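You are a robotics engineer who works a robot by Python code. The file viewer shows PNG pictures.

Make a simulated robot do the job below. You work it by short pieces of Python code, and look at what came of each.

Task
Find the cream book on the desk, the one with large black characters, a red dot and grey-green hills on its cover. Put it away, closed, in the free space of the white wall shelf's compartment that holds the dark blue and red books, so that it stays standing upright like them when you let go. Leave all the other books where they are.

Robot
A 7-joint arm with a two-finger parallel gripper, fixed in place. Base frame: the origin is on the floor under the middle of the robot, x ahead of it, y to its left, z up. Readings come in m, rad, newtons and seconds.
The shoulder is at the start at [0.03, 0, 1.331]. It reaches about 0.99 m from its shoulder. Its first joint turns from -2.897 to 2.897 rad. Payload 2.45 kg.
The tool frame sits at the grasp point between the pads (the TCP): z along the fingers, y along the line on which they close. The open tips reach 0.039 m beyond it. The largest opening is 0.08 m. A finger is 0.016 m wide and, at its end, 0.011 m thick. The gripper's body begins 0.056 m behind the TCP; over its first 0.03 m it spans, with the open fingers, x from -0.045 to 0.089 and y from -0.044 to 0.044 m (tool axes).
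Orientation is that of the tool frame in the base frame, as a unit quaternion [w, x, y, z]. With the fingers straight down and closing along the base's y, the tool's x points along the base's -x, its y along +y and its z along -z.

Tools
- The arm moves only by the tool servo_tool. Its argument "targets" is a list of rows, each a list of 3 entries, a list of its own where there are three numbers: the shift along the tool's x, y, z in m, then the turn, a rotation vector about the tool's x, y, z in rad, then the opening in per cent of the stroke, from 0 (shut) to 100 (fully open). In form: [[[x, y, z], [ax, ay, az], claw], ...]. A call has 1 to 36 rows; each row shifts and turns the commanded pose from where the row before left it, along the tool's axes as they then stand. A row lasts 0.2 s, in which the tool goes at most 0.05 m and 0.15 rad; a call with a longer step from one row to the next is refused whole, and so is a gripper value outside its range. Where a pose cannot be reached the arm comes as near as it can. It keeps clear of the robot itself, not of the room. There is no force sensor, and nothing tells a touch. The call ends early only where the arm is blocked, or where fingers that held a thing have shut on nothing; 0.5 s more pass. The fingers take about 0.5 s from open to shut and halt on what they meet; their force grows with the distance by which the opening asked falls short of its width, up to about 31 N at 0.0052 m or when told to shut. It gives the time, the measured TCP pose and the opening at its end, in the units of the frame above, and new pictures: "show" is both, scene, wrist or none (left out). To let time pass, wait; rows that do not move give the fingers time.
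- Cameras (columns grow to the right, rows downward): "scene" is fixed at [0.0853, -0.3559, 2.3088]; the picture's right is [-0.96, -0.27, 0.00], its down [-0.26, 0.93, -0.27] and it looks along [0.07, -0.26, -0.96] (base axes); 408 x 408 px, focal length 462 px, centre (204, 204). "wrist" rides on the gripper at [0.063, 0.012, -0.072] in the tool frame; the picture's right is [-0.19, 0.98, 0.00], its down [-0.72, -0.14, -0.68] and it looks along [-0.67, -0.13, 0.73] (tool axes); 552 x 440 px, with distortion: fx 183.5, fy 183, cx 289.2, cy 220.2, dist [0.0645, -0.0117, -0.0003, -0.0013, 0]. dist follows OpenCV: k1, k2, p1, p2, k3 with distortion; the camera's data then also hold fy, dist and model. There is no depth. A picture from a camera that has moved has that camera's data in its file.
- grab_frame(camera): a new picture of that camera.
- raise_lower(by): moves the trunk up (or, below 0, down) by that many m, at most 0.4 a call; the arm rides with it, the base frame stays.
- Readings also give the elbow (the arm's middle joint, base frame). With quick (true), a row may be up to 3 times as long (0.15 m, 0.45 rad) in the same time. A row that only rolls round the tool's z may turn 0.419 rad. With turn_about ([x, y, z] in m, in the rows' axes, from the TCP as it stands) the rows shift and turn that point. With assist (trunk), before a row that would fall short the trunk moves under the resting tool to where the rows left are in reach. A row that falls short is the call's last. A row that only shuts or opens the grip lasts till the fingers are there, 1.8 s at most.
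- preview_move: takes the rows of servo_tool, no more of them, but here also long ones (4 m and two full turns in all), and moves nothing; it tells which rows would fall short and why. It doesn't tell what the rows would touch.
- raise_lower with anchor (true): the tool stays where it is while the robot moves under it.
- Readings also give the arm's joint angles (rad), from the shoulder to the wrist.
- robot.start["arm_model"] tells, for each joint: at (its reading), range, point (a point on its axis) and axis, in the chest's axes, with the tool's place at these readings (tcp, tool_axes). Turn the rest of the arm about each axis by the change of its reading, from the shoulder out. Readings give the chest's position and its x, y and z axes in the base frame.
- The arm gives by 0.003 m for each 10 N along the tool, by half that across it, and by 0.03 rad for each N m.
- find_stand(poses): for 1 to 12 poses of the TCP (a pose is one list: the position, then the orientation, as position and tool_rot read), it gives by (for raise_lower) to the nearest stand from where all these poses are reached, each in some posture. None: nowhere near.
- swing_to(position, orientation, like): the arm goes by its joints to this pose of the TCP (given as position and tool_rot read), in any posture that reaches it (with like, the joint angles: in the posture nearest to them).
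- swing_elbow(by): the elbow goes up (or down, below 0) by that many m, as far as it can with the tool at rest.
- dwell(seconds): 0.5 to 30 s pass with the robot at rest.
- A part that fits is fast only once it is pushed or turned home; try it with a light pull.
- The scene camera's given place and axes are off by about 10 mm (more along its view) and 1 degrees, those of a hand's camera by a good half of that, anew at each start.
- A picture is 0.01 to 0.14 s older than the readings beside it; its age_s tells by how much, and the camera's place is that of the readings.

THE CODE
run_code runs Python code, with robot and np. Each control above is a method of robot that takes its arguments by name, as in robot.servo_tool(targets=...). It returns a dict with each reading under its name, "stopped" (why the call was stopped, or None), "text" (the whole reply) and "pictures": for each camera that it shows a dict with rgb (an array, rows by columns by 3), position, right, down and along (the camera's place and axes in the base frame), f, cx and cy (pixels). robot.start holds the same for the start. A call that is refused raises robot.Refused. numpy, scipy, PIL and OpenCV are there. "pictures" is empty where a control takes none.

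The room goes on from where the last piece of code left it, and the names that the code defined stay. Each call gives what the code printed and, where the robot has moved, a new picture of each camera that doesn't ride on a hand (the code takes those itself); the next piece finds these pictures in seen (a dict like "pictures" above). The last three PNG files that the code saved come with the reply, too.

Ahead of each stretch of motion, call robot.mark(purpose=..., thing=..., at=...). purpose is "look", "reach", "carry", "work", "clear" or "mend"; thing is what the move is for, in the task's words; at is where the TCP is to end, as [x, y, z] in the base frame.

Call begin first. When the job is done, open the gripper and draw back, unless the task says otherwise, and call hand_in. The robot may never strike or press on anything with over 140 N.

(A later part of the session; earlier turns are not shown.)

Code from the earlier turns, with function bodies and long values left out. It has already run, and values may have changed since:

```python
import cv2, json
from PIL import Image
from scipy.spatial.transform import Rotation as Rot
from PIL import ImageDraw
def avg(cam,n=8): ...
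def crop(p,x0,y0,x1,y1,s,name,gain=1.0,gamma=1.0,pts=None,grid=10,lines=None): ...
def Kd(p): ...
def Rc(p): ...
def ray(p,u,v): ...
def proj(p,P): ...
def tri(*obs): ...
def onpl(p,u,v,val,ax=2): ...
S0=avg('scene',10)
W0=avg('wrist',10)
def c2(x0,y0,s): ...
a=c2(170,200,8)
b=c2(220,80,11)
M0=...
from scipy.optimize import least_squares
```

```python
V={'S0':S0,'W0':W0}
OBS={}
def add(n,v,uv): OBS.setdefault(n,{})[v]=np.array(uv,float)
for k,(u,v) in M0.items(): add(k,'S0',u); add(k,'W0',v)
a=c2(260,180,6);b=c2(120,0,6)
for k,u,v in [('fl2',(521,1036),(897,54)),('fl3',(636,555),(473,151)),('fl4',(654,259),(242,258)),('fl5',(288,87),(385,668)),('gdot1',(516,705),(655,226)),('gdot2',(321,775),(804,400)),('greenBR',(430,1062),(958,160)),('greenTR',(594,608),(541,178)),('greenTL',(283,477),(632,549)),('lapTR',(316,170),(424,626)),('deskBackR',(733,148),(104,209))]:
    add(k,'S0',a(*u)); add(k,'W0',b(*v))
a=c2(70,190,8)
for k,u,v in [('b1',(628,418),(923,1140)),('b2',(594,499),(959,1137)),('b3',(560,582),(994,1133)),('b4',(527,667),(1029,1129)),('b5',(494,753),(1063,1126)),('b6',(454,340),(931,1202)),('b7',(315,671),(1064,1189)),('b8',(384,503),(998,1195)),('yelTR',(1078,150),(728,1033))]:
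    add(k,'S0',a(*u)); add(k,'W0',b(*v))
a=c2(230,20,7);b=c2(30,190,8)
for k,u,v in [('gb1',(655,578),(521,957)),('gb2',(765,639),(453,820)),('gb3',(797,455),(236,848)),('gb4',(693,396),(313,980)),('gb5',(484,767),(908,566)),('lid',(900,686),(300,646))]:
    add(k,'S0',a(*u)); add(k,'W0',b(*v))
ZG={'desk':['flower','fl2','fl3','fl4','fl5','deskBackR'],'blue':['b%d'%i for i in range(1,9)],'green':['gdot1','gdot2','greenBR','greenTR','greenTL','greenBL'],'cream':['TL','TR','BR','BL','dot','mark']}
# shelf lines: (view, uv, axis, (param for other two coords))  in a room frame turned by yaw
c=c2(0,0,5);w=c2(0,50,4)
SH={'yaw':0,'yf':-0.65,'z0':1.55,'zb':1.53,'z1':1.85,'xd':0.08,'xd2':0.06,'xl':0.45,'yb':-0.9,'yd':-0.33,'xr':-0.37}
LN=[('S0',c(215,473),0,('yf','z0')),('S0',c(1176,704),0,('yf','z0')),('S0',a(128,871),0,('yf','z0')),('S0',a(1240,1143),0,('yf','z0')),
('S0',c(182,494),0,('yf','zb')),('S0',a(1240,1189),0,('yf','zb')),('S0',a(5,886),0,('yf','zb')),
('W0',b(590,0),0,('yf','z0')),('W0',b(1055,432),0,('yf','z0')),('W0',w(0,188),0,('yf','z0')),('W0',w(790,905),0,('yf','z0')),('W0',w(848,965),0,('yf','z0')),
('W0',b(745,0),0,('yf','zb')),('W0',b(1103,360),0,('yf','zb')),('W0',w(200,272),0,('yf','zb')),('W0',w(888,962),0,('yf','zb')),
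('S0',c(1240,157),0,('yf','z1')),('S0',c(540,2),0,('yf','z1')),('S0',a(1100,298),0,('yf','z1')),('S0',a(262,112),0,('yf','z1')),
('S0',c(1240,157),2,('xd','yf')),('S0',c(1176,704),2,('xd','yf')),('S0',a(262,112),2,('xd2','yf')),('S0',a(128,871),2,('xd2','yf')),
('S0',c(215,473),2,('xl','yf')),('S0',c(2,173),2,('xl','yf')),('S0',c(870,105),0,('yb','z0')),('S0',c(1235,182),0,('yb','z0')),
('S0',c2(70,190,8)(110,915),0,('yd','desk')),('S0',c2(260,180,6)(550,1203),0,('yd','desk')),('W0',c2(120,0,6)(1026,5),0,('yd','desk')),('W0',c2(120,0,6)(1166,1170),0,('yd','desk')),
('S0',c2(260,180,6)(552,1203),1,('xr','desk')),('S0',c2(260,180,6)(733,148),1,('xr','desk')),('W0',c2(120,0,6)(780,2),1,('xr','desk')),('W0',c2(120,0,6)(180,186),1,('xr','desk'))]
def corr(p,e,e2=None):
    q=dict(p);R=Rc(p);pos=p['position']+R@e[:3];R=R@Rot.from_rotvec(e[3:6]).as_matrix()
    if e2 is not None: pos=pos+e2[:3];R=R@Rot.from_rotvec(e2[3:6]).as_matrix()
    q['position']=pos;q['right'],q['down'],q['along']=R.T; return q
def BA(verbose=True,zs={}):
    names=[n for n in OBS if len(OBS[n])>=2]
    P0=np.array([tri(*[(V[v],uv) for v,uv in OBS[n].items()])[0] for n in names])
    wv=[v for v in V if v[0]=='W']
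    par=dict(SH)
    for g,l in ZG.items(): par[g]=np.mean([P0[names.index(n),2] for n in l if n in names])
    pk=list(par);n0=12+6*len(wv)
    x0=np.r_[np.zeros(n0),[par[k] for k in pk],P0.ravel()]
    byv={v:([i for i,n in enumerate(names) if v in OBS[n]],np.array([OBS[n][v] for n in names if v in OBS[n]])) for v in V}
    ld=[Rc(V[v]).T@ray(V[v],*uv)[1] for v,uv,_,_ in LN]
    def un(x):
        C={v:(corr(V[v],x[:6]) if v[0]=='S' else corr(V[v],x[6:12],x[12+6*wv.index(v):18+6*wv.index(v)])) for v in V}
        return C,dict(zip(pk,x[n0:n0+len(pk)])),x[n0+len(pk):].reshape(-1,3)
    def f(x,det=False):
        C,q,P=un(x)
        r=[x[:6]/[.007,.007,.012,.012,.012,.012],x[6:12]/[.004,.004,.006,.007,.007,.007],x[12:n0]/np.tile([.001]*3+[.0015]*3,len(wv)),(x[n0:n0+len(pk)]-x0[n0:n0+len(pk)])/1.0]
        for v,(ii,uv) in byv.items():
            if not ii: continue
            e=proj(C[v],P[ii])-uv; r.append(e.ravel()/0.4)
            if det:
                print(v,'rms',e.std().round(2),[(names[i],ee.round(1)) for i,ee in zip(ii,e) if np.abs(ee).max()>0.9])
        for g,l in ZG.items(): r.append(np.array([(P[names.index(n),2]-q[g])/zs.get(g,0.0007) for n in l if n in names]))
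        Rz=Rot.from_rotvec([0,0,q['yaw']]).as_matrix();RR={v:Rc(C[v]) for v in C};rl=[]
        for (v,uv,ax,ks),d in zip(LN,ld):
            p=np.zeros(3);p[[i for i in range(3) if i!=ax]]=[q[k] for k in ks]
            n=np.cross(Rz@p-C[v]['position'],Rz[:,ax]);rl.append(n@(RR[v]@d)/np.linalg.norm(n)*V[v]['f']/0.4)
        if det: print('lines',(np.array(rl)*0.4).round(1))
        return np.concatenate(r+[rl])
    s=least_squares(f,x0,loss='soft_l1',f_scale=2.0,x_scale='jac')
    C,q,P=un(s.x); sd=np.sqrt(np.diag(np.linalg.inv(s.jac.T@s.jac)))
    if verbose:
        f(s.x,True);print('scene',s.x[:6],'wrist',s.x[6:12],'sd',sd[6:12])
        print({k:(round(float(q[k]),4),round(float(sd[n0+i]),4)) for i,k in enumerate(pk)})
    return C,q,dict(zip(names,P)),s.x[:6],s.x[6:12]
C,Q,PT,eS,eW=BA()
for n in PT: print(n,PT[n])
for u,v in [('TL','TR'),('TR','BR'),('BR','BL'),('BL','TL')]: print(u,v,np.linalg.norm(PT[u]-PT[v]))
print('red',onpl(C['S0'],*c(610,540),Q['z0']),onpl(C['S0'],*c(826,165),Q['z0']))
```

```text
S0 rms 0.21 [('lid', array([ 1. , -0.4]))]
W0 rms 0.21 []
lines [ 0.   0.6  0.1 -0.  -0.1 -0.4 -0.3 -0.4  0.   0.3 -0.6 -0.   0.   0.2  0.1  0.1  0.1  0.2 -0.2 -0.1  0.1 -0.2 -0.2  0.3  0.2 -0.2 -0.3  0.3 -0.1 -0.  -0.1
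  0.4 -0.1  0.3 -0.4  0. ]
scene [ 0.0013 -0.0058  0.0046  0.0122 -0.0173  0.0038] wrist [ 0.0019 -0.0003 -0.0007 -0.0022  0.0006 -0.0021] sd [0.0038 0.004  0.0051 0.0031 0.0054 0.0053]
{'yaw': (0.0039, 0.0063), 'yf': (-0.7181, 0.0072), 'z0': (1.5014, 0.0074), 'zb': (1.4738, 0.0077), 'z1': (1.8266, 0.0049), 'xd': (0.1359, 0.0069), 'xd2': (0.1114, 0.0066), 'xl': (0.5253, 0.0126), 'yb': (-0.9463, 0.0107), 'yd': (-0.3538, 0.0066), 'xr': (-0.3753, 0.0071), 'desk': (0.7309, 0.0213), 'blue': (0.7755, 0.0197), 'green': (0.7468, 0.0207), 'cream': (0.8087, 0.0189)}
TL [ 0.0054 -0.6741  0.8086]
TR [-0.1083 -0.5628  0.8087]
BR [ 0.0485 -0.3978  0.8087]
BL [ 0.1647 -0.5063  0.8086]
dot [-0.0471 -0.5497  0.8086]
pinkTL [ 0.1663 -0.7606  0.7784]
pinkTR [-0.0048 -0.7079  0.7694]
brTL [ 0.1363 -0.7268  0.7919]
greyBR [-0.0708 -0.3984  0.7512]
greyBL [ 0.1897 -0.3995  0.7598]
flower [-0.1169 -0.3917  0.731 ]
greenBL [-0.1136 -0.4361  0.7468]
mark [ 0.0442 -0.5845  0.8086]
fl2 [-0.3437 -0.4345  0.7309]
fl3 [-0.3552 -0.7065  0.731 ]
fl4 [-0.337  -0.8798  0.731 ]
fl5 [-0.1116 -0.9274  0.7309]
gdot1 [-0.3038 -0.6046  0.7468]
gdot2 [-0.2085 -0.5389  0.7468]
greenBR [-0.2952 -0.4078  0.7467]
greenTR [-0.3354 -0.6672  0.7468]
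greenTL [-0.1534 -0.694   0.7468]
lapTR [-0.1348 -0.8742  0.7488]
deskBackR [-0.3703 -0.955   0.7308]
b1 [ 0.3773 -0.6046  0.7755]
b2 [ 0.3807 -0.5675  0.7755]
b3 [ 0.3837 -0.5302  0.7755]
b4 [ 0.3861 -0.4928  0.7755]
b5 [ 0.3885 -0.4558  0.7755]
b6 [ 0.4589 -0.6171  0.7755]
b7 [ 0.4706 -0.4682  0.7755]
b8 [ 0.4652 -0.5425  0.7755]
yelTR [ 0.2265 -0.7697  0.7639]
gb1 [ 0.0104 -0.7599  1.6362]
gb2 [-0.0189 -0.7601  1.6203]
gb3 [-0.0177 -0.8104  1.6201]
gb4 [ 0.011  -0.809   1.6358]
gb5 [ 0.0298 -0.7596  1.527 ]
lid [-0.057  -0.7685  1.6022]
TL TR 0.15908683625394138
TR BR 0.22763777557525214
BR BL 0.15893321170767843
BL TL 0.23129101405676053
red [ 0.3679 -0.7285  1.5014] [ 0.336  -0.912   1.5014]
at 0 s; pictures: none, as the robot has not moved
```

```python
AM=robot.start['arm_model']
def fk(q,chest=np.array([0.0014,-0.0002,1.3302])):
    R=np.eye(3);t=np.zeros(3);pts=[]
    for i in range(7):
        p=np.array(AM['point'][i]);ax=np.array(AM['axis'][i]);ax=ax/np.linalg.norm(ax)
        pts.append(R@p+t+chest)
        Ri=Rot.from_rotvec(ax*(q[i]-AM['at'][i])).as_matrix()
        t=R@(p-Ri@p)+t;R=R@Ri
    return R@np.array(AM['tcp'])+t+chest,R@np.array(AM['tool_axes']).T,np.array(pts)
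def q2R(q): return Rot.from_quat([q[1],q[2],q[3],q[0]]).as_matrix()
def R2q(R): x=Rot.from_matrix(R).as_quat(); return [x[3],x[0],x[1],x[2]]
RG=np.array(AM['range'])
def ik(p,R,q0,chest=np.array([0.0014,-0.0002,1.3302])):
    def f(q):
        P,RR,_=fk(q,chest); return np.r_[(P-p)*10,Rot.from_matrix(RR@R.T).as_rotvec()*3,(q-q0)*0.02]
    s=least_squares(f,np.clip(q0,RG[:,0]+1e-4,RG[:,1]-1e-4),bounds=(RG[:,0],RG[:,1])); return s.x,np.linalg.norm(s.fun[:6])
def Rgrasp(yaw,pitch):
    z=np.array([np.cos(yaw)*np.cos(pitch),np.sin(yaw)*np.cos(pitch),-np.sin(pitch)])
    x=np.array([np.sin(yaw),-np.cos(yaw),0]); return np.array([x,np.cross(z,x),z]).T
from scipy.spatial.transform import Slerp
def rows_from(p,R,poses):
    rows=[]
    for P,RR,g in poses:
        rows.append([(R.T@(P-p)).tolist(),Rot.from_matrix(R.T@RR).as_rotvec().tolist(),float(g)]);p,R=P,RR
    return rows
def line(p0,R0,p1,R1,g0,g1=None,v=0.035,w=0.11,n=None,ease=True):
    if g1 is None: g1=g0
    rv=Rot.from_matrix(R0.T@R1).as_rotvec()
    if n is None: n=int(np.ceil(max(np.linalg.norm(p1-p0)/v,np.linalg.norm(rv)/w,1)))+(1 if ease else 0)
    wt=np.ones(n)
    if ease and n>2: wt[0]=wt[-1]=0.5
    s=np.cumsum(wt)/wt.sum()
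    return [(p0+(p1-p0)*t,R0@Rot.from_rotvec(rv*t).as_matrix(),g0+(g1-g0)*t) for t in s]
p_now=np.array(robot.start['position']);R_now=q2R(robot.start['tool_rot']);q_now=np.array(robot.start['joint angles'])
d=(PT['TL']+PT['BL']-PT['TR']-PT['BR']);yawB=np.arctan2(d[1],d[0]);print(np.degrees(yawB))
mid=(PT['TR']+PT['BR'])/2;din=np.array([np.cos(yawB),np.sin(yawB),0])
pA=mid-din*0.14+[0,0,0.25];RA=Rgrasp(yawB,np.radians(40))
pB=mid-din*0.09+[0,0,0.04];RB=Rgrasp(yawB,np.radians(15))
pG=mid+din*0.02;RGr=Rgrasp(yawB,np.radians(8))
RS=np.array([[0,0,1],[-1,0,0],[0,-1,0]],float).T
pS0=np.array([0.26,-0.52,1.64]);pS=np.array([0.26,-0.76,1.62])
q=q_now
segs=[(p_now,R_now),(pA,RA),(pB,RB),(pG,RGr),(pG+[0,0,0.15],RGr),(pS0,RS),(pS,RS)]
for (p0,R0),(p1,R1) in zip(segs,segs[1:]):
    L=line(p0,R0,p1,R1,100)
    for i,(P,R,g) in enumerate(L):
        q,e=ik(P,R,q)
        if i%5==0 or i==len(L)-1: print(P,q.round(2),round(e,3),'elbow',fk(q)[2][3].round(2))
    print()
print(robot.preview_move(targets=rows_from(p_now,R_now,[(p,R,100) for p,R in segs[1:]]))['text'])
```

```text
-43.719970529152796
[-0.1873 -0.3877  1.6829] [ 1.87  0.16 -0.28  1.08  0.07  1.9  -2.15] 0.0 elbow [-0.01 -0.09  1.72]
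[-0.1721 -0.3866  1.5142] [ 1.87 -0.01 -0.29  1.75  0.24  1.29 -2.43] 0.0 elbow [ 0.01 -0.03  1.74]
[-0.1569 -0.3854  1.3455] [ 2.86  0.12  0.66  2.16  0.55  0.81 -3.  ] 0.015 elbow [-0.04 -0.04  1.73]
[-0.1417 -0.3843  1.1768] [ 2.86  0.67  0.83  2.24  0.21  0.3  -3.  ] 0.643 elbow [-0.22 -0.1   1.63]
[-0.1311 -0.3835  1.0587] [ 2.86  1.08  0.79  2.24 -0.2   0.01 -3.  ] 0.777 elbow [-0.32 -0.13  1.5 ]

[-0.1285 -0.386   1.0437] [ 2.66  0.96  0.33  2.21 -1.74 -0.63 -1.53] 0.001 elbow [-0.28 -0.17  1.53]
[-0.1027 -0.4107  0.8937] [ 2.69  1.51  0.33  1.85 -1.81 -0.84 -1.69] 0.0 elbow [-0.33 -0.19  1.32]
[-0.0949 -0.4181  0.8487] [ 2.67  1.66  0.32  1.68 -1.86 -0.94 -1.67] 0.0 elbow [-0.32 -0.19  1.26]

[-0.085  -0.4276  0.8437] [ 2.66  1.69  0.34  1.66 -1.86 -0.94 -1.67] 0.0 elbow [-0.32 -0.2   1.25]
[-0.0154 -0.4941  0.8087] [ 2.52  1.87  0.45  1.45 -1.83 -0.96 -1.64] 0.0 elbow [-0.27 -0.23  1.18]

[-0.0154 -0.4941  0.8237] [ 2.53  1.84  0.46  1.5  -1.82 -0.95 -1.66] 0.0 elbow [-0.27 -0.23  1.19]
[-0.0154 -0.4941  0.9587] [ 2.63  1.55  0.55  1.86 -1.71 -0.84 -1.73] 0.0 elbow [-0.31 -0.22  1.3 ]

[-0.0092 -0.4947  0.9742] [ 2.64  1.53  0.58  1.92 -1.65 -0.81 -1.81] 0.0 elbow [-0.31 -0.22  1.32]
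[ 0.0534 -0.5006  1.129 ] [ 2.53  1.13  0.72  2.33 -0.88 -0.87 -2.51] 0.0 elbow [-0.26 -0.24  1.48]
[ 0.116  -0.5065  1.2839] [ 2.33  0.6   0.88  2.5  -0.25 -0.97 -2.73] 0.0 elbow [-0.12 -0.2   1.65]
[ 0.1786 -0.5124  1.4387] [ 2.17  0.09  0.97  2.38  0.27 -0.72 -2.95] 0.0 elbow [ 0.02 -0.07  1.73]
[ 0.2412 -0.5182  1.5935] [-0.47  0.5  -1.83  2.08  0.37 -0.28 -2.9 ] 0.0 elbow [0.22 0.05 1.69]
[ 0.26 -0.52  1.64] [-0.43  0.62 -1.86  1.97  0.38 -0.17 -2.93] 0.0 elbow [0.25 0.06 1.67]

[ 0.26   -0.5371  1.6386] [-0.36  0.6  -1.8   1.93  0.37 -0.18 -2.93] 0.0 elbow [0.25 0.04 1.67]
[ 0.26   -0.7086  1.6243] [ 0.38  0.65 -1.21  1.49  0.31 -0.15 -2.85] 0.0 elbow [ 0.25 -0.13  1.65]
[ 0.26 -0.76  1.62] [ 0.57  0.72 -1.09  1.31  0.3  -0.1  -2.82] 0.0 elbow [ 0.25 -0.18  1.62]

would fall short: row 1, 2, 3, 4, 5, 6 (row 1: joint 1, 7 at its end (1 is at the shoulder); short by 0.283 m and 0.524 rad; another posture of the arm reaches the last pose; with assist the robot looks for a place from which the rows are in reach)
at 0 s; pictures: scene
```

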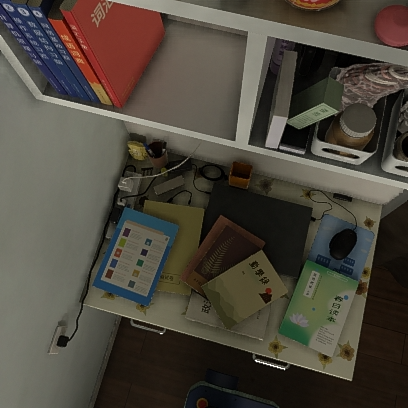

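```python
rng=np.random.default_rng(0)
def postures(p,R,n=40):
    out=[]
    for _ in range(n):
        q0=rng.uniform(RG[:,0],RG[:,1])*0.8
        q,e=ik(p,R,q0);q,e=ik(p,R,q)
        if e<0.003: out.append(q)
    return sorted(out,key=lambda q:(q[5]>0,q[0]))
for nm,p,R in [('A',pA,RA),('G',pG,RGr),('S',pS,RS)]:
    print(nm)
    for q in postures(p,R): 
        pts=fk(q)[2];print(q.round(2),'elbow',pts[3].round(2),'wrist',pts[5].round(2))
```

```text
A
[-2.86  1.71  1.25  2.23  1.75 -0.63  0.91] elbow [-0.36  0.07  1.26] wrist [-0.24 -0.28  1.19]
[-2.81  1.91  1.36  2.23  1.63 -0.85  0.95] elbow [-0.34  0.09  1.19] wrist [-0.24 -0.28  1.19]
[-1.31 -1.    2.57  2.23 -1.44 -1.34 -1.5 ] elbow [-0.08 -0.34  1.52] wrist [-0.24 -0.28  1.19]
[-0.19 -1.04 -2.49  2.23 -2.07 -0.35 -1.26] elbow [-0.32 -0.09  1.51] wrist [-0.24 -0.28  1.19]
[-0.01 -1.19 -2.28  2.23 -2.86 -0.19 -0.55] elbow [-0.35 -0.04  1.46] wrist [-0.24 -0.28  1.19]
[ 0.18 -1.47 -2.04  2.23  2.04 -0.36  0.72] elbow [-0.37  0.04  1.35] wrist [-0.24 -0.28  1.19]
[ 1.45  1.36 -1.02  2.23 -1.21 -1.87 -1.37] elbow [ 0.05 -0.4   1.39] wrist [-0.24 -0.28  1.19]
[ 1.56  1.22 -0.89  2.23 -1.3  -1.69 -1.43] elbow [ 0.01 -0.39  1.45] wrist [-0.24 -0.28  1.19]
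[ 1.79  1.02 -0.62  2.23 -1.42 -1.39 -1.49] elbow [-0.07 -0.35  1.52] wrist [-0.24 -0.28  1.19]
[ 1.79  1.02 -0.62  2.23 -1.42 -1.38 -1.49] elbow [-0.07 -0.35  1.52] wrist [-0.24 -0.28  1.19]
[ 1.83  1.   -0.58  2.23 -1.44 -1.34 -1.5 ] elbow [-0.08 -0.34  1.52] wrist [-0.24 -0.28  1.19]
[ 1.88  0.97 -0.52  2.23 -1.46 -1.29 -1.51] elbow [-0.1  -0.33  1.53] wrist [-0.24 -0.28  1.19]
[ 2.53  0.88  0.2   2.23 -1.7  -0.73 -1.5 ] elbow [-0.24 -0.2   1.56] wrist [-0.24 -0.28  1.19]
[ 2.7   0.92  0.38  2.23 -1.79 -0.58 -1.46] elbow [-0.27 -0.16  1.55] wrist [-0.24 -0.28  1.19]
[ 2.86  0.99  0.56  2.23 -1.93 -0.43 -1.37] elbow [-0.31 -0.12  1.53] wrist [-0.24 -0.28  1.19]
[ 2.86  0.99  0.56  2.23 -1.93 -0.43 -1.37] elbow [-0.31 -0.12  1.53] wrist [-0.24 -0.28  1.19]
[ 2.86  0.99  0.56  2.23 -1.93 -0.43 -1.37] elbow [-0.31 -0.12  1.53] wrist [-0.24 -0.28  1.19]
[-1.31 -1.    2.57  2.23  1.7   1.34  1.64] elbow [-0.08 -0.34  1.52] wrist [-0.24 -0.28  1.19]
[ 0.07 -1.29 -2.19  2.23 -0.45  0.2  -3.  ] elbow [-0.37 -0.01  1.42] wrist [-0.24 -0.28  1.19]
[ 0.07 -1.29 -2.19  2.23 -0.45  0.2  -3.  ] elbow [-0.37 -0.01  1.42] wrist [-0.24 -0.28  1.19]
[ 0.17 -1.46 -2.05  2.23 -1.09  0.36 -2.43] elbow [-0.37  0.04  1.36] wrist [-0.24 -0.28  1.19]
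[ 0.18 -1.47 -2.04  2.23 -1.1   0.36 -2.42] elbow [-0.37  0.04  1.36] wrist [-0.24 -0.28  1.19]
[ 0.18 -1.47 -2.04  2.23 -1.1   0.36 -2.42] elbow [-0.37  0.04  1.35] wrist [-0.24 -0.28  1.19]
[ 1.61  1.16 -0.83  2.23  1.81  1.61  1.69] elbow [-0.01 -0.38  1.47] wrist [-0.24 -0.28  1.19]
[ 2.06  0.9  -0.32  2.23  1.62  1.12  1.62] elbow [-0.14 -0.3   1.55] wrist [-0.24 -0.28  1.19]
[2.54 0.88 0.2  2.23 1.44 0.72 1.64] elbow [-0.24 -0.2   1.56] wrist [-0.24 -0.28  1.19]
[2.59 0.89 0.26 2.23 1.42 0.68 1.65] elbow [-0.25 -0.19  1.56] wrist [-0.24 -0.28  1.19]
[2.6  0.89 0.27 2.23 1.41 0.67 1.65] elbow [-0.26 -0.18  1.55] wrist [-0.24 -0.28  1.19]
[2.76 0.94 0.44 2.23 1.31 0.53 1.71] elbow [-0.29 -0.15  1.54] wrist [-0.24 -0.28  1.19]
[2.86 0.99 0.55 2.23 1.21 0.43 1.77] elbow [-0.31 -0.12  1.53] wrist [-0.24 -0.28  1.19]
[2.86 0.99 0.55 2.23 1.21 0.43 1.77] elbow [-0.31 -0.12  1.53] wrist [-0.24 -0.28  1.19]
G
[ 1.39  2.   -0.67  1.45 -0.37 -2.01 -1.14] elbow [ 0.07 -0.35  1.13] wrist [-0.16 -0.35  0.84]
[ 1.39  2.   -0.67  1.45 -0.37 -2.01 -1.14] elbow [ 0.07 -0.35  1.13] wrist [-0.16 -0.35  0.84]
[ 1.39  2.   -0.67  1.45 -0.37 -2.01 -1.14] elbow [ 0.07 -0.35  1.13] wrist [-0.16 -0.35  0.84]
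[ 1.39  2.   -0.67  1.45 -0.37 -2.01 -1.14] elbow [ 0.07 -0.35  1.13] wrist [-0.16 -0.35  0.84]
[ 1.39  2.   -0.67  1.45 -0.37 -2.01 -1.14] elbow [ 0.07 -0.35  1.13] wrist [-0.16 -0.35  0.84]
[ 1.64  1.86 -0.43  1.45 -0.78 -1.85 -1.41] elbow [-0.01 -0.38  1.18] wrist [-0.16 -0.35  0.84]
[ 1.68  1.84 -0.38  1.45 -0.84 -1.81 -1.44] elbow [-0.03 -0.38  1.19] wrist [-0.16 -0.35  0.84]
[ 1.78  1.81 -0.29  1.45 -0.96 -1.73 -1.51] elbow [-0.06 -0.38  1.2 ] wrist [-0.16 -0.35  0.84]
[ 1.78  1.81 -0.29  1.45 -0.96 -1.73 -1.51] elbow [-0.06 -0.38  1.2 ] wrist [-0.16 -0.35  0.84]
[ 1.88  1.78 -0.19  1.45 -1.09 -1.63 -1.57] elbow [-0.09 -0.37  1.21] wrist [-0.16 -0.35  0.84]
[ 2.13  1.77  0.07  1.45 -1.37 -1.38 -1.66] elbow [-0.17 -0.33  1.21] wrist [-0.16 -0.35  0.84]
[ 2.27  1.79  0.2   1.45 -1.52 -1.24 -1.68] elbow [-0.21 -0.3   1.21] wrist [-0.16 -0.35  0.84]
[ 2.27  1.79  0.21  1.45 -1.52 -1.23 -1.68] elbow [-0.21 -0.3   1.21] wrist [-0.16 -0.35  0.84]
[ 1.39  2.   -0.67  1.45  2.77  2.01  2.  ] elbow [ 0.07 -0.35  1.13] wrist [-0.16 -0.35  0.84]
[ 1.66  1.85 -0.4   1.45  2.33  1.83  1.72] elbow [-0.02 -0.38  1.18] wrist [-0.16 -0.35  0.84]
[2.11 1.77 0.04 1.45 1.8  1.41 1.49] elbow [-0.17 -0.34  1.21] wrist [-0.16 -0.35  0.84]
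[2.14 1.77 0.07 1.45 1.77 1.38 1.49] elbow [-0.18 -0.33  1.21] wrist [-0.16 -0.35  0.84]
[2.2  1.77 0.13 1.45 1.7  1.31 1.47] elbow [-0.19 -0.32  1.21] wrist [-0.16 -0.35  0.84]
[2.25 1.78 0.18 1.45 1.65 1.26 1.47] elbow [-0.21 -0.31  1.21] wrist [-0.16 -0.35  0.84]
[2.28 1.79 0.21 1.45 1.62 1.23 1.47] elbow [-0.21 -0.3   1.21] wrist [-0.16 -0.35  0.84]
S
[-2.59 -0.74  2.    1.31  0.06 -0.1  -2.54] elbow [ 0.26 -0.18  1.62] wrist [ 0.26 -0.56  1.62]
[-2.58 -0.72  2.05  1.31  0.28 -0.1  -2.8 ] elbow [ 0.25 -0.18  1.62] wrist [ 0.26 -0.56  1.62]
[-2.49 -0.64  2.25  1.31  0.85 -0.16  2.78] elbow [ 0.22 -0.18  1.64] wrist [ 0.26 -0.56  1.62]
[-1.41 -1.47 -0.93  1.31  0.19 -1.25  0.88] elbow [-0.  -0.4  1.4] wrist [ 0.26 -0.56  1.62]
[-1.41 -1.47 -0.93  1.31  0.19 -1.25  0.88] elbow [-0.  -0.4  1.4] wrist [ 0.26 -0.56  1.62]
[-1.41 -1.47 -0.93  1.31  0.19 -1.25  0.88] elbow [-0.  -0.4  1.4] wrist [ 0.26 -0.56  1.62]
[-1.41 -1.47 -0.93  1.31  0.19 -1.25  0.88] elbow [-0.  -0.4  1.4] wrist [ 0.26 -0.56  1.62]
[-1.41 -1.47 -0.93  1.31  0.19 -1.25  0.88] elbow [-0.  -0.4  1.4] wrist [ 0.26 -0.56  1.62]
[-1.25 -1.01 -1.57  1.31  0.63 -1.04  1.41] elbow [-0.04 -0.34  1.55] wrist [ 0.26 -0.56  1.62]
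[ 0.5   1.19 -1.81  1.31 -1.06 -0.46 -0.79] elbow [ 0.34 -0.21  1.49] wrist [ 0.26 -0.56  1.62]
[ 0.53  0.77 -1.19  1.31 -0.23 -0.1  -2.21] elbow [ 0.26 -0.18  1.61] wrist [ 0.26 -0.56  1.62]
[ 0.55  0.75 -1.15  1.31  0.01 -0.1  -2.49] elbow [ 0.26 -0.18  1.62] wrist [ 0.26 -0.56  1.62]
[ 0.56  0.72 -1.1   1.31  0.25 -0.1  -2.76] elbow [ 0.25 -0.18  1.62] wrist [ 0.26 -0.56  1.62]
[ 0.58  1.38 -2.08  1.31 -0.97 -0.65 -0.56] elbow [ 0.34 -0.24  1.43] wrist [ 0.26 -0.56  1.62]
[ 0.58  0.7  -1.05  1.31  0.46 -0.11 -3.  ] elbow [ 0.24 -0.18  1.63] wrist [ 0.26 -0.56  1.62]
[ 0.58  0.7  -1.05  1.31  0.46 -0.11 -3.  ] elbow [ 0.24 -0.18  1.63] wrist [ 0.26 -0.56  1.62]
[ 0.79  0.56 -0.63  1.31  1.03 -0.26  2.45] elbow [ 0.19 -0.19  1.66] wrist [ 0.26 -0.56  1.62]
[ 0.88  0.53 -0.47  1.31  1.06 -0.31  2.34] elbow [ 0.17 -0.19  1.66] wrist [ 0.26 -0.56  1.62]
[ 0.99  0.51 -0.29  1.31  1.07 -0.36  2.25] elbow [ 0.15 -0.2   1.67] wrist [ 0.26 -0.56  1.62]
[ 1.26  0.5   0.12  1.31  1.05 -0.49  2.08] elbow [ 0.11 -0.22  1.67] wrist [ 0.26 -0.56  1.62]
[ 1.54  1.64  2.57  1.31 -0.06 -1.27  0.59] elbow [ 0.06 -0.41  1.34] wrist [ 0.26 -0.56  1.62]
[ 1.6   0.57  0.68  1.31  0.96 -0.66  1.88] elbow [ 0.05 -0.25  1.65] wrist [ 0.26 -0.56  1.62]
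[-2.64 -0.84  1.82  1.31  2.41  0.14  1.53] elbow [ 0.28 -0.18  1.59] wrist [ 0.26 -0.56  1.62]
[-2.47 -0.62  2.29  1.31 -2.25  0.18 -0.43] elbow [ 0.21 -0.18  1.64] wrist [ 0.26 -0.56  1.62]
[-1.35 -0.71 -2.06  1.31 -2.29  0.81 -1.43] elbow [ 0.   -0.28  1.62] wrist [ 0.26 -0.56  1.62]
[-1.31 -0.78 -1.93  1.31 -2.33  0.87 -1.5 ] elbow [-0.01 -0.29  1.61] wrist [ 0.26 -0.56  1.62]
[-1.26 -0.91 -1.71  1.31 -2.43  0.97 -1.64] elbow [-0.03 -0.32  1.57] wrist [ 0.26 -0.56  1.62]
[ 0.5   0.85 -1.34  1.31  2.36  0.15  1.6 ] elbow [ 0.29 -0.18  1.59] wrist [ 0.26 -0.56  1.62]
[ 0.59  0.69 -1.02  1.31 -2.56  0.12 -0.01] elbow [ 0.24 -0.18  1.63] wrist [ 0.26 -0.56  1.62]
[ 0.61  0.67 -0.97  1.31 -2.44  0.13 -0.16] elbow [ 0.23 -0.18  1.64] wrist [ 0.26 -0.56  1.62]
[ 0.91  0.53 -0.42  1.31 -2.08  0.33 -0.83] elbow [ 0.16 -0.2   1.66] wrist [ 0.26 -0.56  1.62]
[ 1.19  0.5   0.01  1.31 -2.08  0.45 -1.01] elbow [ 0.12 -0.21  1.67] wrist [ 0.26 -0.56  1.62]
[ 1.59  0.57  0.67  1.31 -2.17  0.66 -1.25] elbow [ 0.05 -0.25  1.66] wrist [ 0.26 -0.56  1.62]
at 0 s; pictures: none, as the robot has not moved
```

```python
xt=Rgrasp(yawB,0)[:,0]
pA=mid-din*0.13+xt*0.04+[0,0,0.20];RA=Rgrasp(np.radians(-50),np.radians(42))
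qA,e=ik(pA,RA,np.array([2.15,1.0,-0.1,2.15,-1.55,-1.1,-1.5]));print(pA,qA,e)
for t in np.linspace(0,1,11):
    P,R,pts=fk(q_now+(qA-q_now)*t);print(P.round(3),'z',R[:,2].round(2),'x',R[:,0].round(2),'el',pts[3].round(2),'wr',pts[5].round(2))
CAMP=np.array([0.063,0.012,-0.072]);CAMR=R_now.T@Rc(W0)
def simcam(p,R):
    q=dict(W0);q['position']=p+R@CAMP;q['right'],q['down'],q['along']=(R@CAMR).T;return q
print(proj(simcam(pA,RA),np.array([PT[k] for k in ['TL','TR','BR','BL']])))
```

```text
[-0.1515 -0.4194  1.0087] [ 2.1593  1.0066 -0.1701  2.1157 -1.4156 -0.9745 -1.5071] 3.50201638515325e-05
[-0.188 -0.389  1.7  ] z [ 0. -0. -1.] x [-1. -0. -0.] el [-0.01 -0.11  1.72] wr [-0.19 -0.39  1.9 ]
[-0.261 -0.437  1.627] z [-0.19  0.01 -0.98] x [-0.98  0.11  0.19] el [-0.03 -0.14  1.71] wr [-0.22 -0.44  1.83]
[-0.329 -0.471  1.554] z [-0.37  0.01 -0.93] x [-0.92  0.14  0.37] el [-0.04 -0.16  1.7 ] wr [-0.25 -0.47  1.74]
[-0.385 -0.495  1.481] z [-0.53 -0.01 -0.85] x [-0.85  0.1   0.52] el [-0.06 -0.19  1.68] wr [-0.28 -0.49  1.65]
[-0.423 -0.515  1.406] z [-0.62 -0.08 -0.78] x [-0.78  0.02  0.62] el [-0.07 -0.21  1.66] wr [-0.3  -0.5   1.56]
[-0.439 -0.531  1.326] z [-0.64 -0.2  -0.74] x [-0.74 -0.1   0.67] el [-0.09 -0.23  1.64] wr [-0.31 -0.49  1.48]
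[-0.428 -0.54   1.241] z [-0.57 -0.34 -0.75] x [-0.72 -0.22  0.65] el [-0.11 -0.25  1.62] wr [-0.31 -0.47  1.39]
[-0.39  -0.534  1.156] z [-0.4  -0.47 -0.79] x [-0.74 -0.34  0.58] el [-0.12 -0.27  1.6 ] wr [-0.31 -0.44  1.32]
[-0.325 -0.512  1.081] z [-0.15 -0.55 -0.82] x [-0.77 -0.46  0.45] el [-0.14 -0.28  1.57] wr [-0.3  -0.4   1.25]
[-0.242 -0.472  1.028] z [ 0.16 -0.58 -0.8 ] x [-0.79 -0.56  0.25] el [-0.16 -0.29  1.54] wr [-0.28 -0.35  1.19]
[-0.151 -0.419  1.009] z [ 0.48 -0.57 -0.67] x [-0.77 -0.64 -0.  ] el [-0.18 -0.3   1.51] wr [-0.25 -0.3   1.14]
[[257.0773  67.0272]
 [328.0133  34.907 ]
 [343.7566 199.164 ]
 [291.5667 184.1979]]
at 0 s; pictures: none, as the robot has not moved
```

```python
robot.mark(purpose='reach',thing='the cream book',at=[float(v) for v in pG])
r=robot.swing_to(position=pA.tolist(),orientation=[float(v) for v in R2q(RA)],like=qA.tolist())
print(r['text'])
def avg(cam,n=8):
    ps=[robot.grab_frame(camera=cam)['pictures'][cam] for _ in range(n)]
    p=dict(ps[-1]); p['rgb']=np.mean([q['rgb'].astype(float) for q in ps[1:]],0)
    return p
W1=avg('wrist');S1=avg('scene');r1=r
print(W1['position'],W1['along'])
crop(W1,0,0,552,330,2,'a.png',gain=1.3,grid=50)
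crop(W1,200,0,400,230,5,'b.png',gain=1.3,pts=proj(corr(W1,eW),np.array([PT[k] for k in ['TL','TR','BR','BL','dot']])))
```

```text
time_s: 5.9
position: [-0.1514, -0.4192, 1.0072]
tool_rot: [0.138, -0.311, 0.859, -0.382]
width: 0.0802
joint angles: [2.138, 1.012, -0.19, 2.117, -1.403, -0.991, -1.508]
elbow: [-0.1709, -0.3035, 1.5138]
trunk travel left (down, up): [-0.359, 0.181]
chest position: [-0.0006, 0.0002, 1.3309]
chest axes: [[1.0, 0.0, 0.0], [0.0, 1.0, 0.0001], [0.0, -0.0001, 1.0]]
[-0.239  -0.4138  1.0484] [ 0.9177 -0.0565 -0.3932]
at 6 s; pictures: scene, a.png, b.png
```

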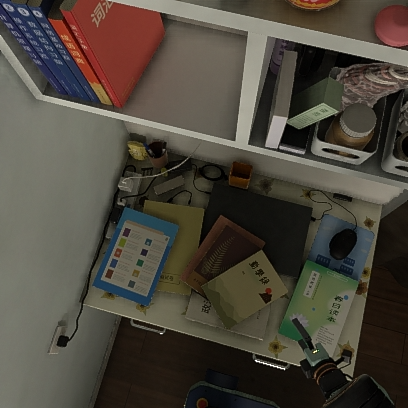

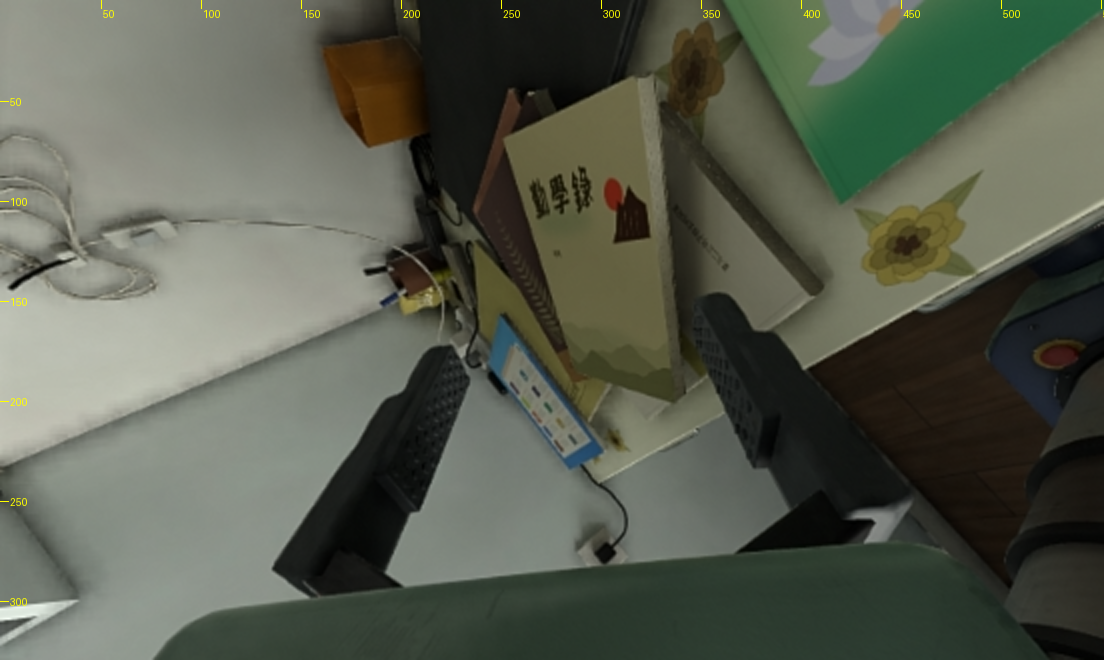

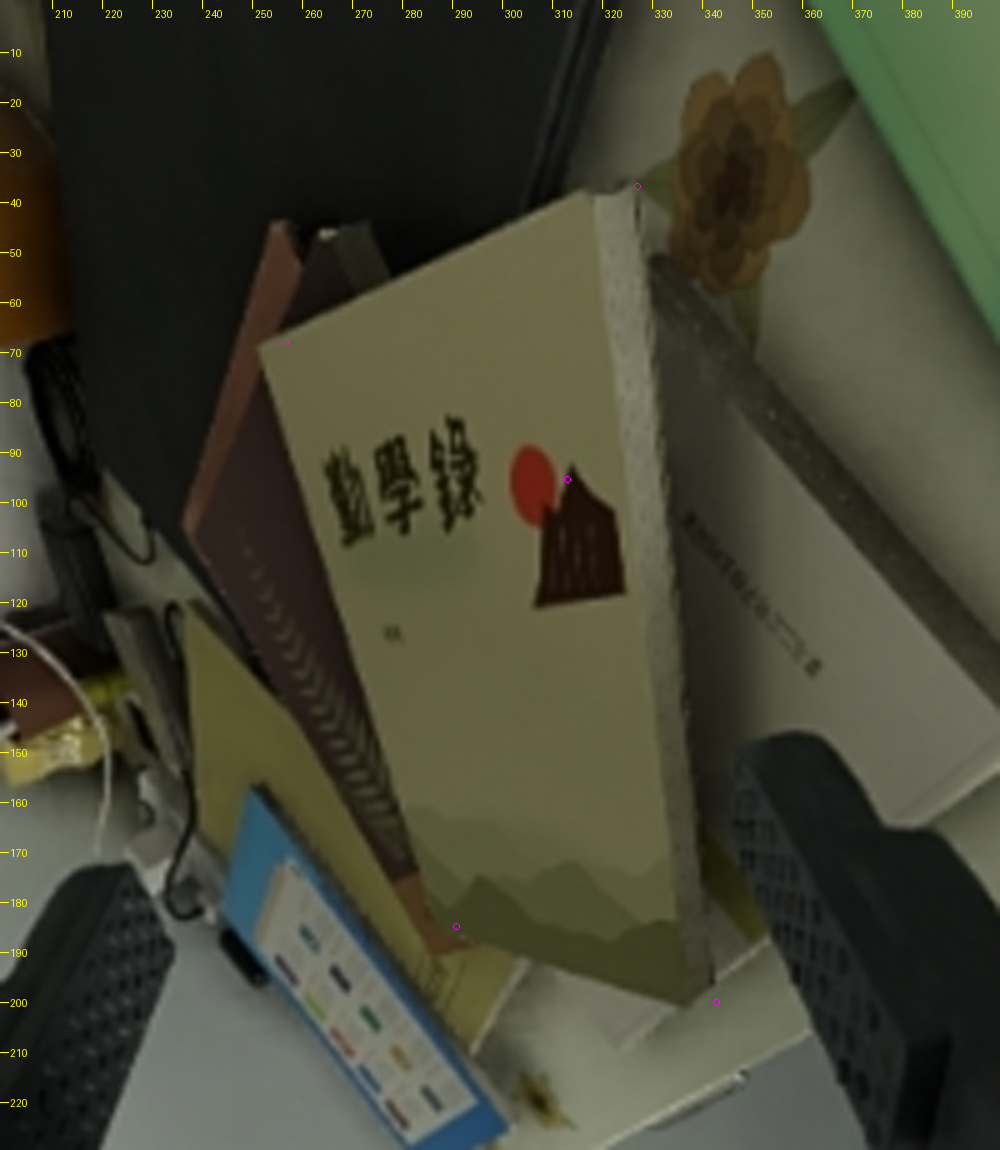

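```python
crop(W1,225,20,365,130,9,'a.png',gain=1.5,gamma=0.7)
crop(W1,230,130,360,250,9,'b.png',gain=1.5,gamma=0.8)
crop(W1,340,0,552,190,6,'c.png',gain=1.5,gamma=0.8)
```

```text
at 6 s; pictures: a.png, b.png, c.png
```

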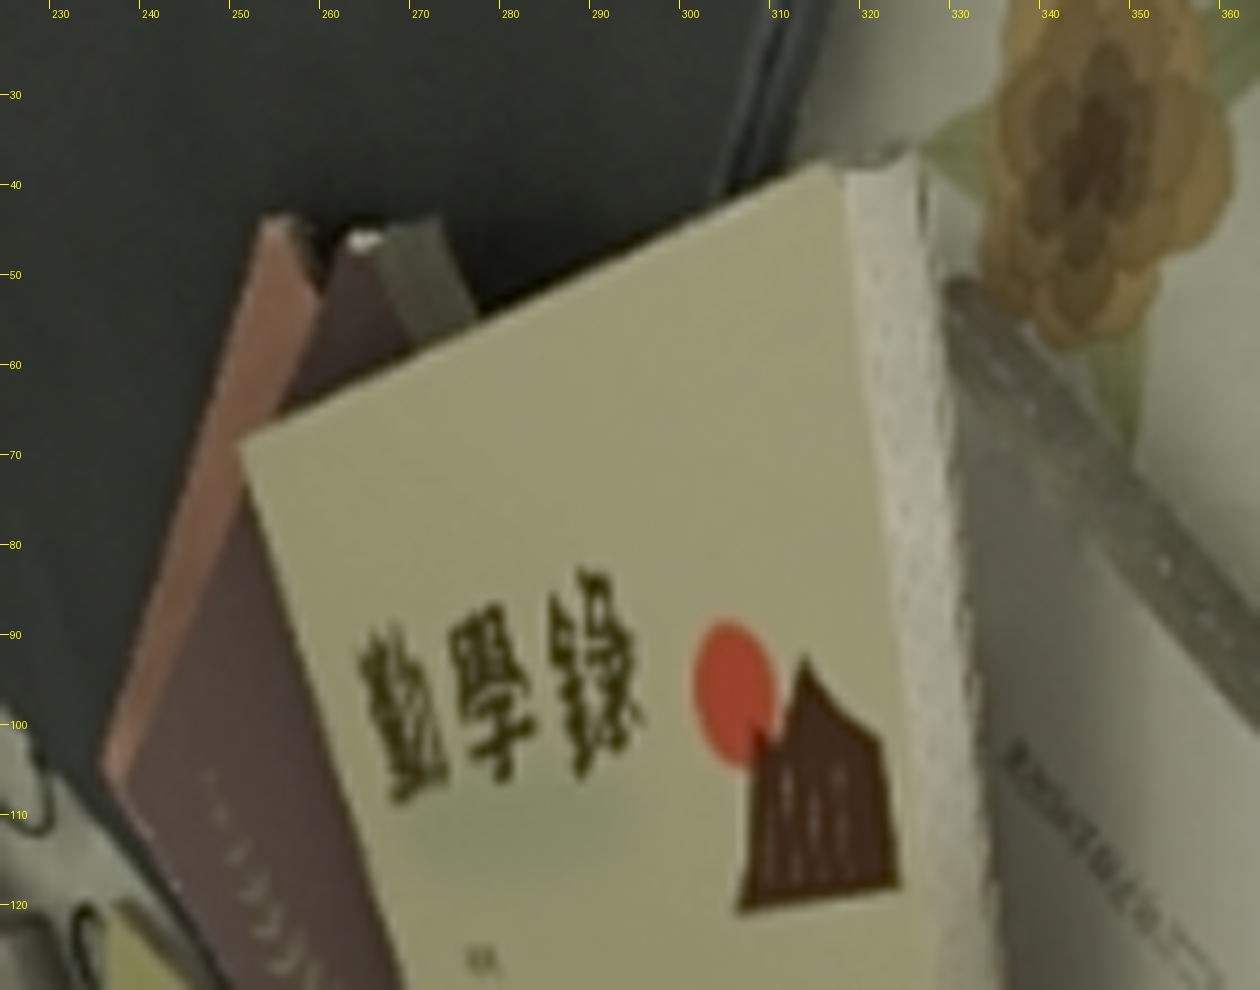

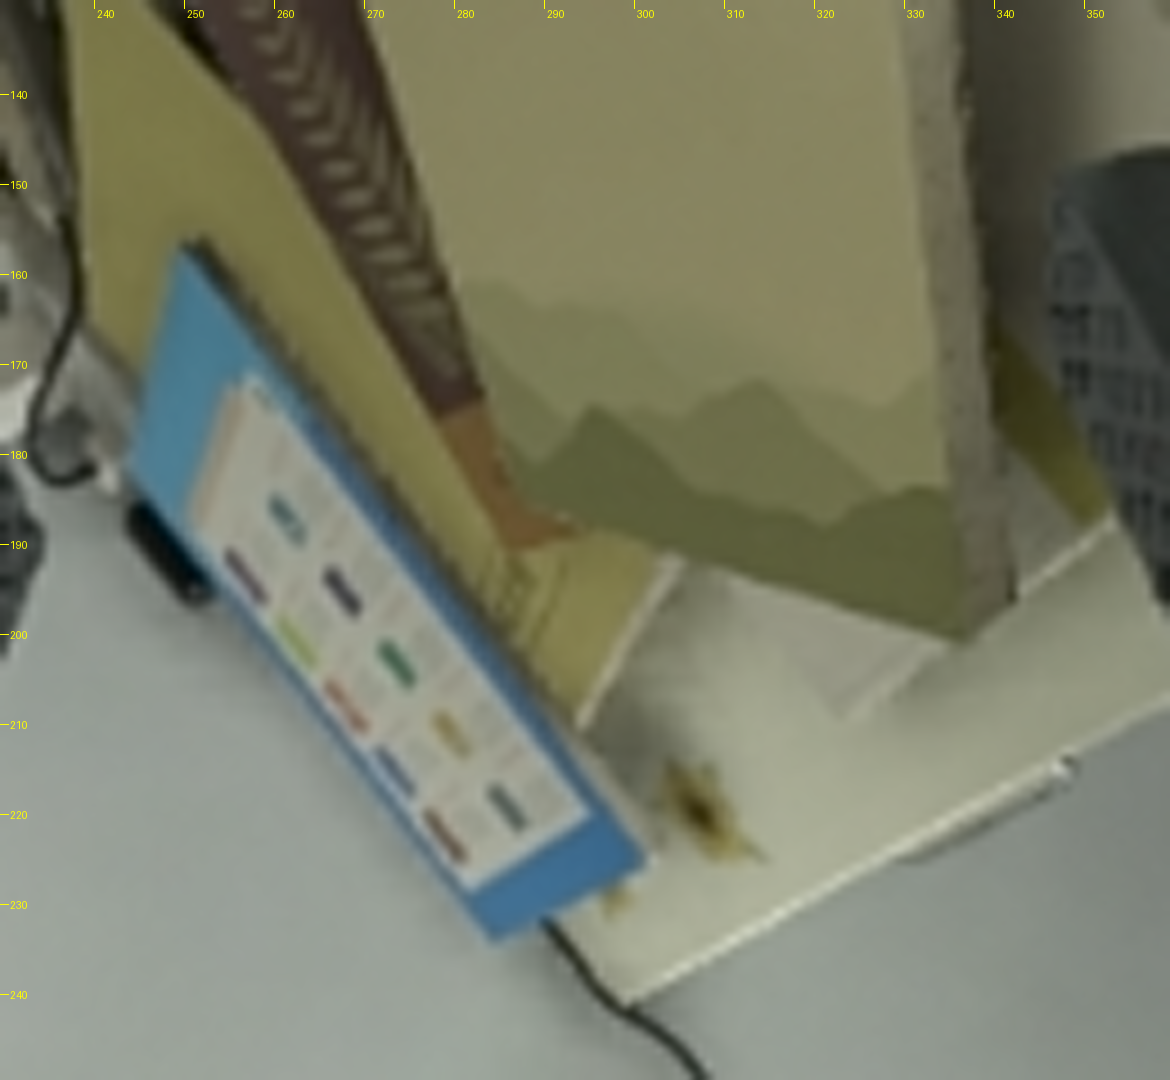

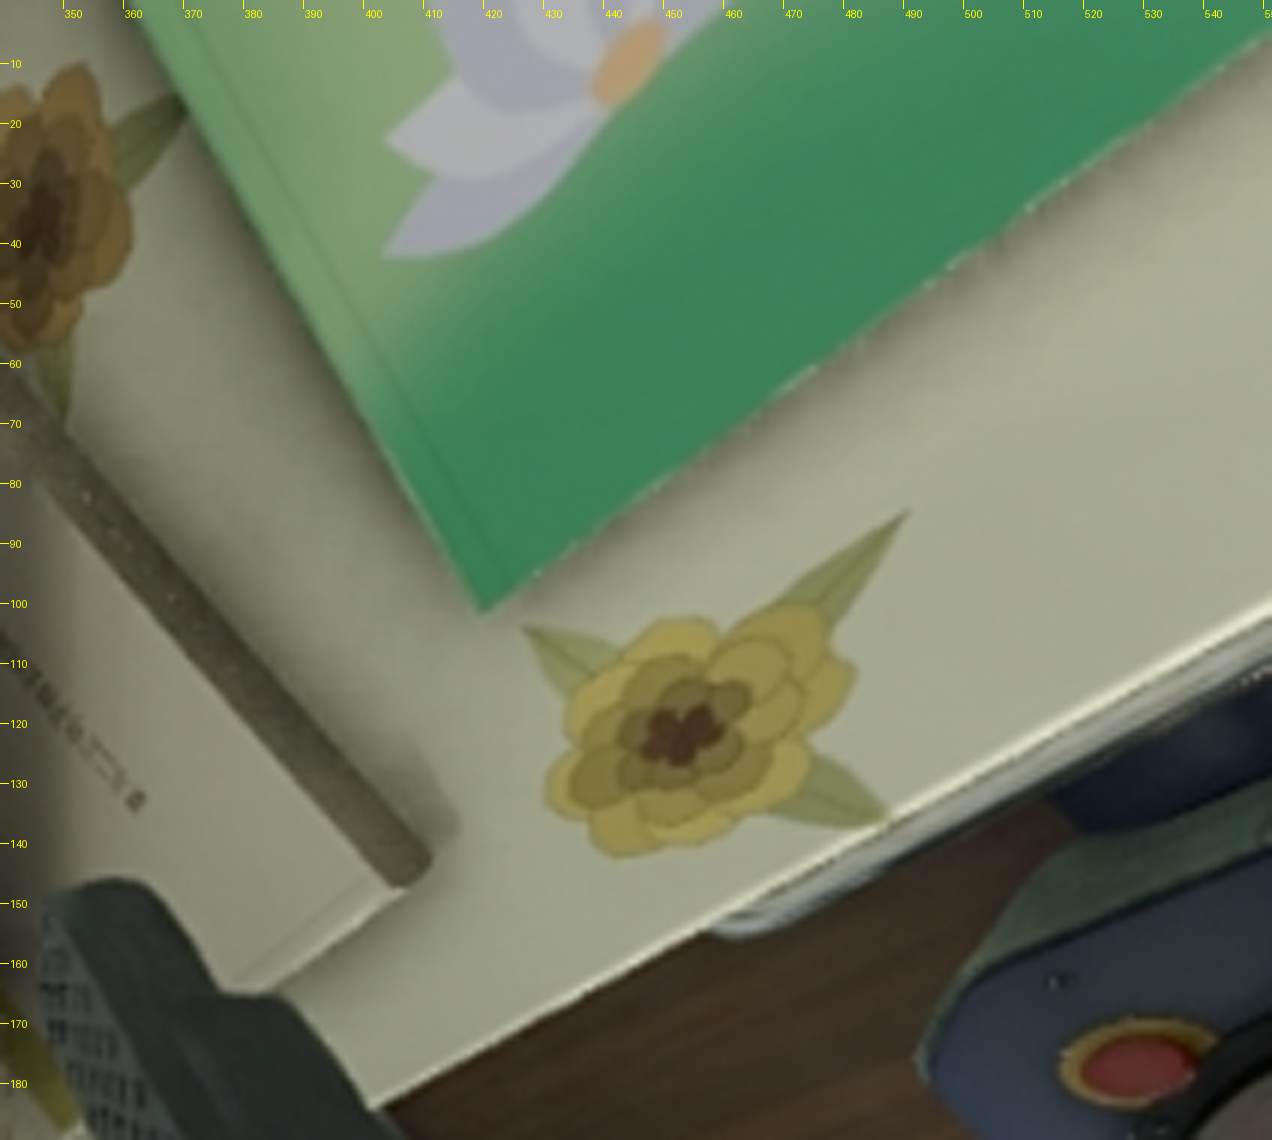

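```python
V['W1']=W1
a=c2(225,20,9);b=c2(230,130,9);c=c2(340,0,6)
for k,uv in [('TL',a(238,440)),('TR',a(838,156)),('dot',a(735,695)),('mark',a(482,961)),('pinkTR',a(263,218)),('pinkTL',a(100,768)),('sailL',a(737,914)),('sailR',a(903,888)),
 ('BR',b(968,643)),('b1',b(287,520)),('b2',b(342,591)),('b3',b(398,664)),('b4',b(451,736)),('b5',b(507,807)),('b6',b(246,577)),('b8',b(347,706)),('b7',b(447,837)),('yelTR',a(120,900)),
 ('flower',c(683,733)),('greenBL',c(482,615)),('greyBR',c(398,888)),('greyBL',b(845,722)),('lotus',c(628,63)),('fl6',b(699,810)),('brBL',b(513,550)),('flB',c(42,215))]:
    add(k,'W1',uv)
sa=c2(170,200,8);wb=c2(220,80,11)
add('sailL','S0',sa(709,745));add('sailR','S0',sa(768,832));add('sailL','W0',wb(521,456));add('sailR','W0',wb(554,368))
add('lotus','S0',c2(260,180,6)(230,860));add('lotus','W0',c2(120,0,6)(899,452));add('fl6','S0',c2(70,190,8)(577,927));add('fl6','W0',c2(120,0,6)(1108,1053));add('brBL','S0',sa(126,655));add('flB','W0',wb(398,212))
ZG['desk']+=['fl6','flB'];ZG['green']+=['lotus'];ZG['cream']+=['sailL','sailR']
LN+=[('W1',c(1265,605),0,('yd','desk')),('W1',c(380,1100),0,('yd','desk')),('W1',b(630,1000),0,('yd','desk'))]
C,Q,PT,eS,eW=BA(zs={'cream':0.003,'green':0.002})
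for n in ['TL','TR','BR','BL','dot','mark','sailL','sailR','pinkTR','pinkTL','brBL','brTL','greyBR','greyBL','greenBL','greenBR','lotus','flower','lapTR']: print(n,PT[n])
for u,v in [('TL','TR'),('TR','BR'),('BR','BL'),('BL','TL')]: print(u,v,np.linalg.norm(PT[u]-PT[v]))
def below(P,cam,uv):
    o,d=ray(cam,*uv);t=(P[:2]-o[:2])@d[:2]/(d[:2]@d[:2]);return o+d*t
print('TR bottom',below(PT['TR'],C['W1'],a(922,147)),'BR bottom',below(PT['BR'],C['W1'],b(1018,603)))
print('brown TR',onpl(C['W1'],*a(362,232),PT['brBL'][2]))
print('red',onpl(C['S0'],*c2(0,0,5)(610,540),Q['z0']),onpl(C['S0'],*c2(0,0,5)(826,165),Q['z0']))
```

```text
S0 rms 0.26 [('lid', array([ 1.1, -0.4]))]
W0 rms 0.27 [('flB', array([-0.1,  1.2]))]
W1 rms 0.19 []
lines [ 0.   0.6  0.1 -0.  -0.  -0.4 -0.3 -0.4  0.   0.2 -0.5  0.1  0.   0.3  0.1  0.2  0.1  0.2 -0.2 -0.1  0.1 -0.2 -0.2  0.3  0.2 -0.2 -0.3  0.3 -0.2 -0.1 -0.
  0.3 -0.1  0.3 -0.4  0.   0.2 -0.1 -0.1]
scene [ 0.0018 -0.0074  0.0066  0.0119 -0.0168  0.0055] wrist [ 0.0027  0.0027 -0.0018 -0.0043 -0.0011 -0.0018] sd [0.0031 0.0026 0.0047 0.0022 0.0034 0.0042]
{'yaw': (0.0021, 0.0042), 'yf': (-0.717, 0.0035), 'z0': (1.5063, 0.0042), 'zb': (1.4787, 0.0044), 'z1': (1.8289, 0.0041), 'xd': (0.1361, 0.0043), 'xd2': (0.1117, 0.0043), 'xl': (0.5222, 0.005), 'yb': (-0.9434, 0.004), 'yd': (-0.3557, 0.0031), 'xr': (-0.3694, 0.0047), 'desk': (0.7478, 0.0044), 'blue': (0.791, 0.004), 'green': (0.7628, 0.0047), 'cream': (0.8218, 0.004)}
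TL [ 0.0054 -0.673   0.821 ]
TR [-0.1077 -0.5633  0.8226]
BR [ 0.0487 -0.3997  0.8228]
BL [ 0.1637 -0.5069  0.8208]
dot [-0.0462 -0.5494  0.8219]
mark [ 0.0443 -0.5838  0.822 ]
sailL [-0.0174 -0.5331  0.8214]
sailR [-0.0472 -0.5076  0.8215]
pinkTR [-0.0048 -0.704   0.7916]
pinkTL [ 0.1653 -0.7592  0.7889]
brBL [ 0.2159 -0.5084  0.804 ]
brTL [ 0.135  -0.7246  0.8068]
greyBR [-0.0693 -0.4007  0.7656]
greyBL [ 0.1894 -0.4009  0.7672]
greenBL [-0.1117 -0.435   0.7625]
greenBR [-0.2912 -0.4084  0.7624]
lotus [-0.1674 -0.4813  0.763 ]
flower [-0.1156 -0.3912  0.7477]
lapTR [-0.1334 -0.8698  0.7646]
TL TR 0.1575232348333308
TR BR 0.22630339121407278
BR BL 0.15723679264368523
BL TL 0.22944989955503056
TR bottom [-0.1067 -0.5624  0.8067] BR bottom [ 0.0487 -0.3999  0.8059]
brown TR [-0.0307 -0.6644  0.804 ]
red [ 0.3649 -0.728   1.5063] [ 0.3329 -0.9099  1.5063]
at 6 s; pictures: none, as the robot has not moved
```

```python
def toolcam():
    q=dict(W0);q['position']=CAMP.copy();q['right'],q['down'],q['along']=CAMR.T;return corr(q,eW)
TC=toolcam();w=c2(0,50,4)
for nm,uv in [('pad tip +x',w(905,490)),('pad tip -x',w(940,560)),('pad base +x',w(773,745)),('pad base -x',w(836,820))]: print(nm,onpl(TC,*uv,-0.04,1))
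print('knuckle',onpl(TC,*w(548,928),0.008,0),'step',onpl(TC,*w(772,600),0.008,0),'tip outer',onpl(TC,*w(858,495),0.008,0))
d=(PT['TL']+PT['BL']-PT['TR']-PT['BR']);e=PT['TR']+PT['TL']-PT['BR']-PT['BL']
yawB=(np.arctan2(d[1],d[0])+np.arctan2(e[1],e[0])+np.pi/2)/2;print(np.degrees(yawB))
mid=(PT['TR']+PT['BR'])/2;mid[2]=0.814;din=np.array([np.cos(yawB),np.sin(yawB),0])
RGr=Rgrasp(yawB,np.radians(5));pG=mid+din*0.014+[0,0,0.011]
pB=pG-RGr[:,2]*0.08+[0,0,0.004]
def curve(ctrl,R0,R1,g0,g1,n,rs=(0,1)):
    from math import comb
    ctrl=np.array(ctrl);m=len(ctrl)-1;rv=Rot.from_matrix(R0.T@R1).as_rotvec();out=[]
    wt=np.ones(n);wt[[0,-1]]=0.35;wt[[1,-2]]=0.75
    for t in np.cumsum(wt)/wt.sum():
        P=sum(comb(m,i)*t**i*(1-t)**(m-i)*ctrl[i] for i in range(m+1));u=np.clip((t-rs[0])/(rs[1]-rs[0]),0,1)
        out.append((P,R0@Rot.from_rotvec(rv*u).as_matrix(),g0+(g1-g0)*t))
    return out
L=curve([pA,pB-RGr[:,2]*0.04+[0,0,0.04],pB],RA,RGr,100,72,9)
rows=rows_from(pA,RA,L)
print(max(np.linalg.norm(r[0]) for r in rows),max(np.linalg.norm(r[1]) for r in rows),pB,pG)
print(robot.preview_move(targets=rows+rows_from(pB,RGr,[(pG,RGr,72),(pG+[0,0,0.15],RGr,72)]))['text'])
crop(S1,270,290,408,408,8,'a.png',gain=2,gamma=0.8,pts=proj(C['S0'],np.array([pA,pA+RA@[0,-0.04,0.039],pA+RA@[0,0.04,0.039],pA+RA@CAMP])))
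```

```text
pad tip +x [ 0.009  -0.04    0.0387]
pad tip -x [-0.0054 -0.04    0.039 ]
pad base +x [ 0.009  -0.04   -0.0192]
pad base -x [-0.0053 -0.04   -0.0193]
knuckle [ 0.008  -0.0547 -0.0388] step [ 0.008  -0.054   0.0126] tip outer [ 0.008  -0.05    0.0421]
-43.59293868197726
0.03274752683891633 0.0909789253383594 [-0.0771 -0.4362  0.836 ] [-0.0194 -0.4912  0.825 ]
every row is in reach
at 6 s; pictures: scene, a.png
```

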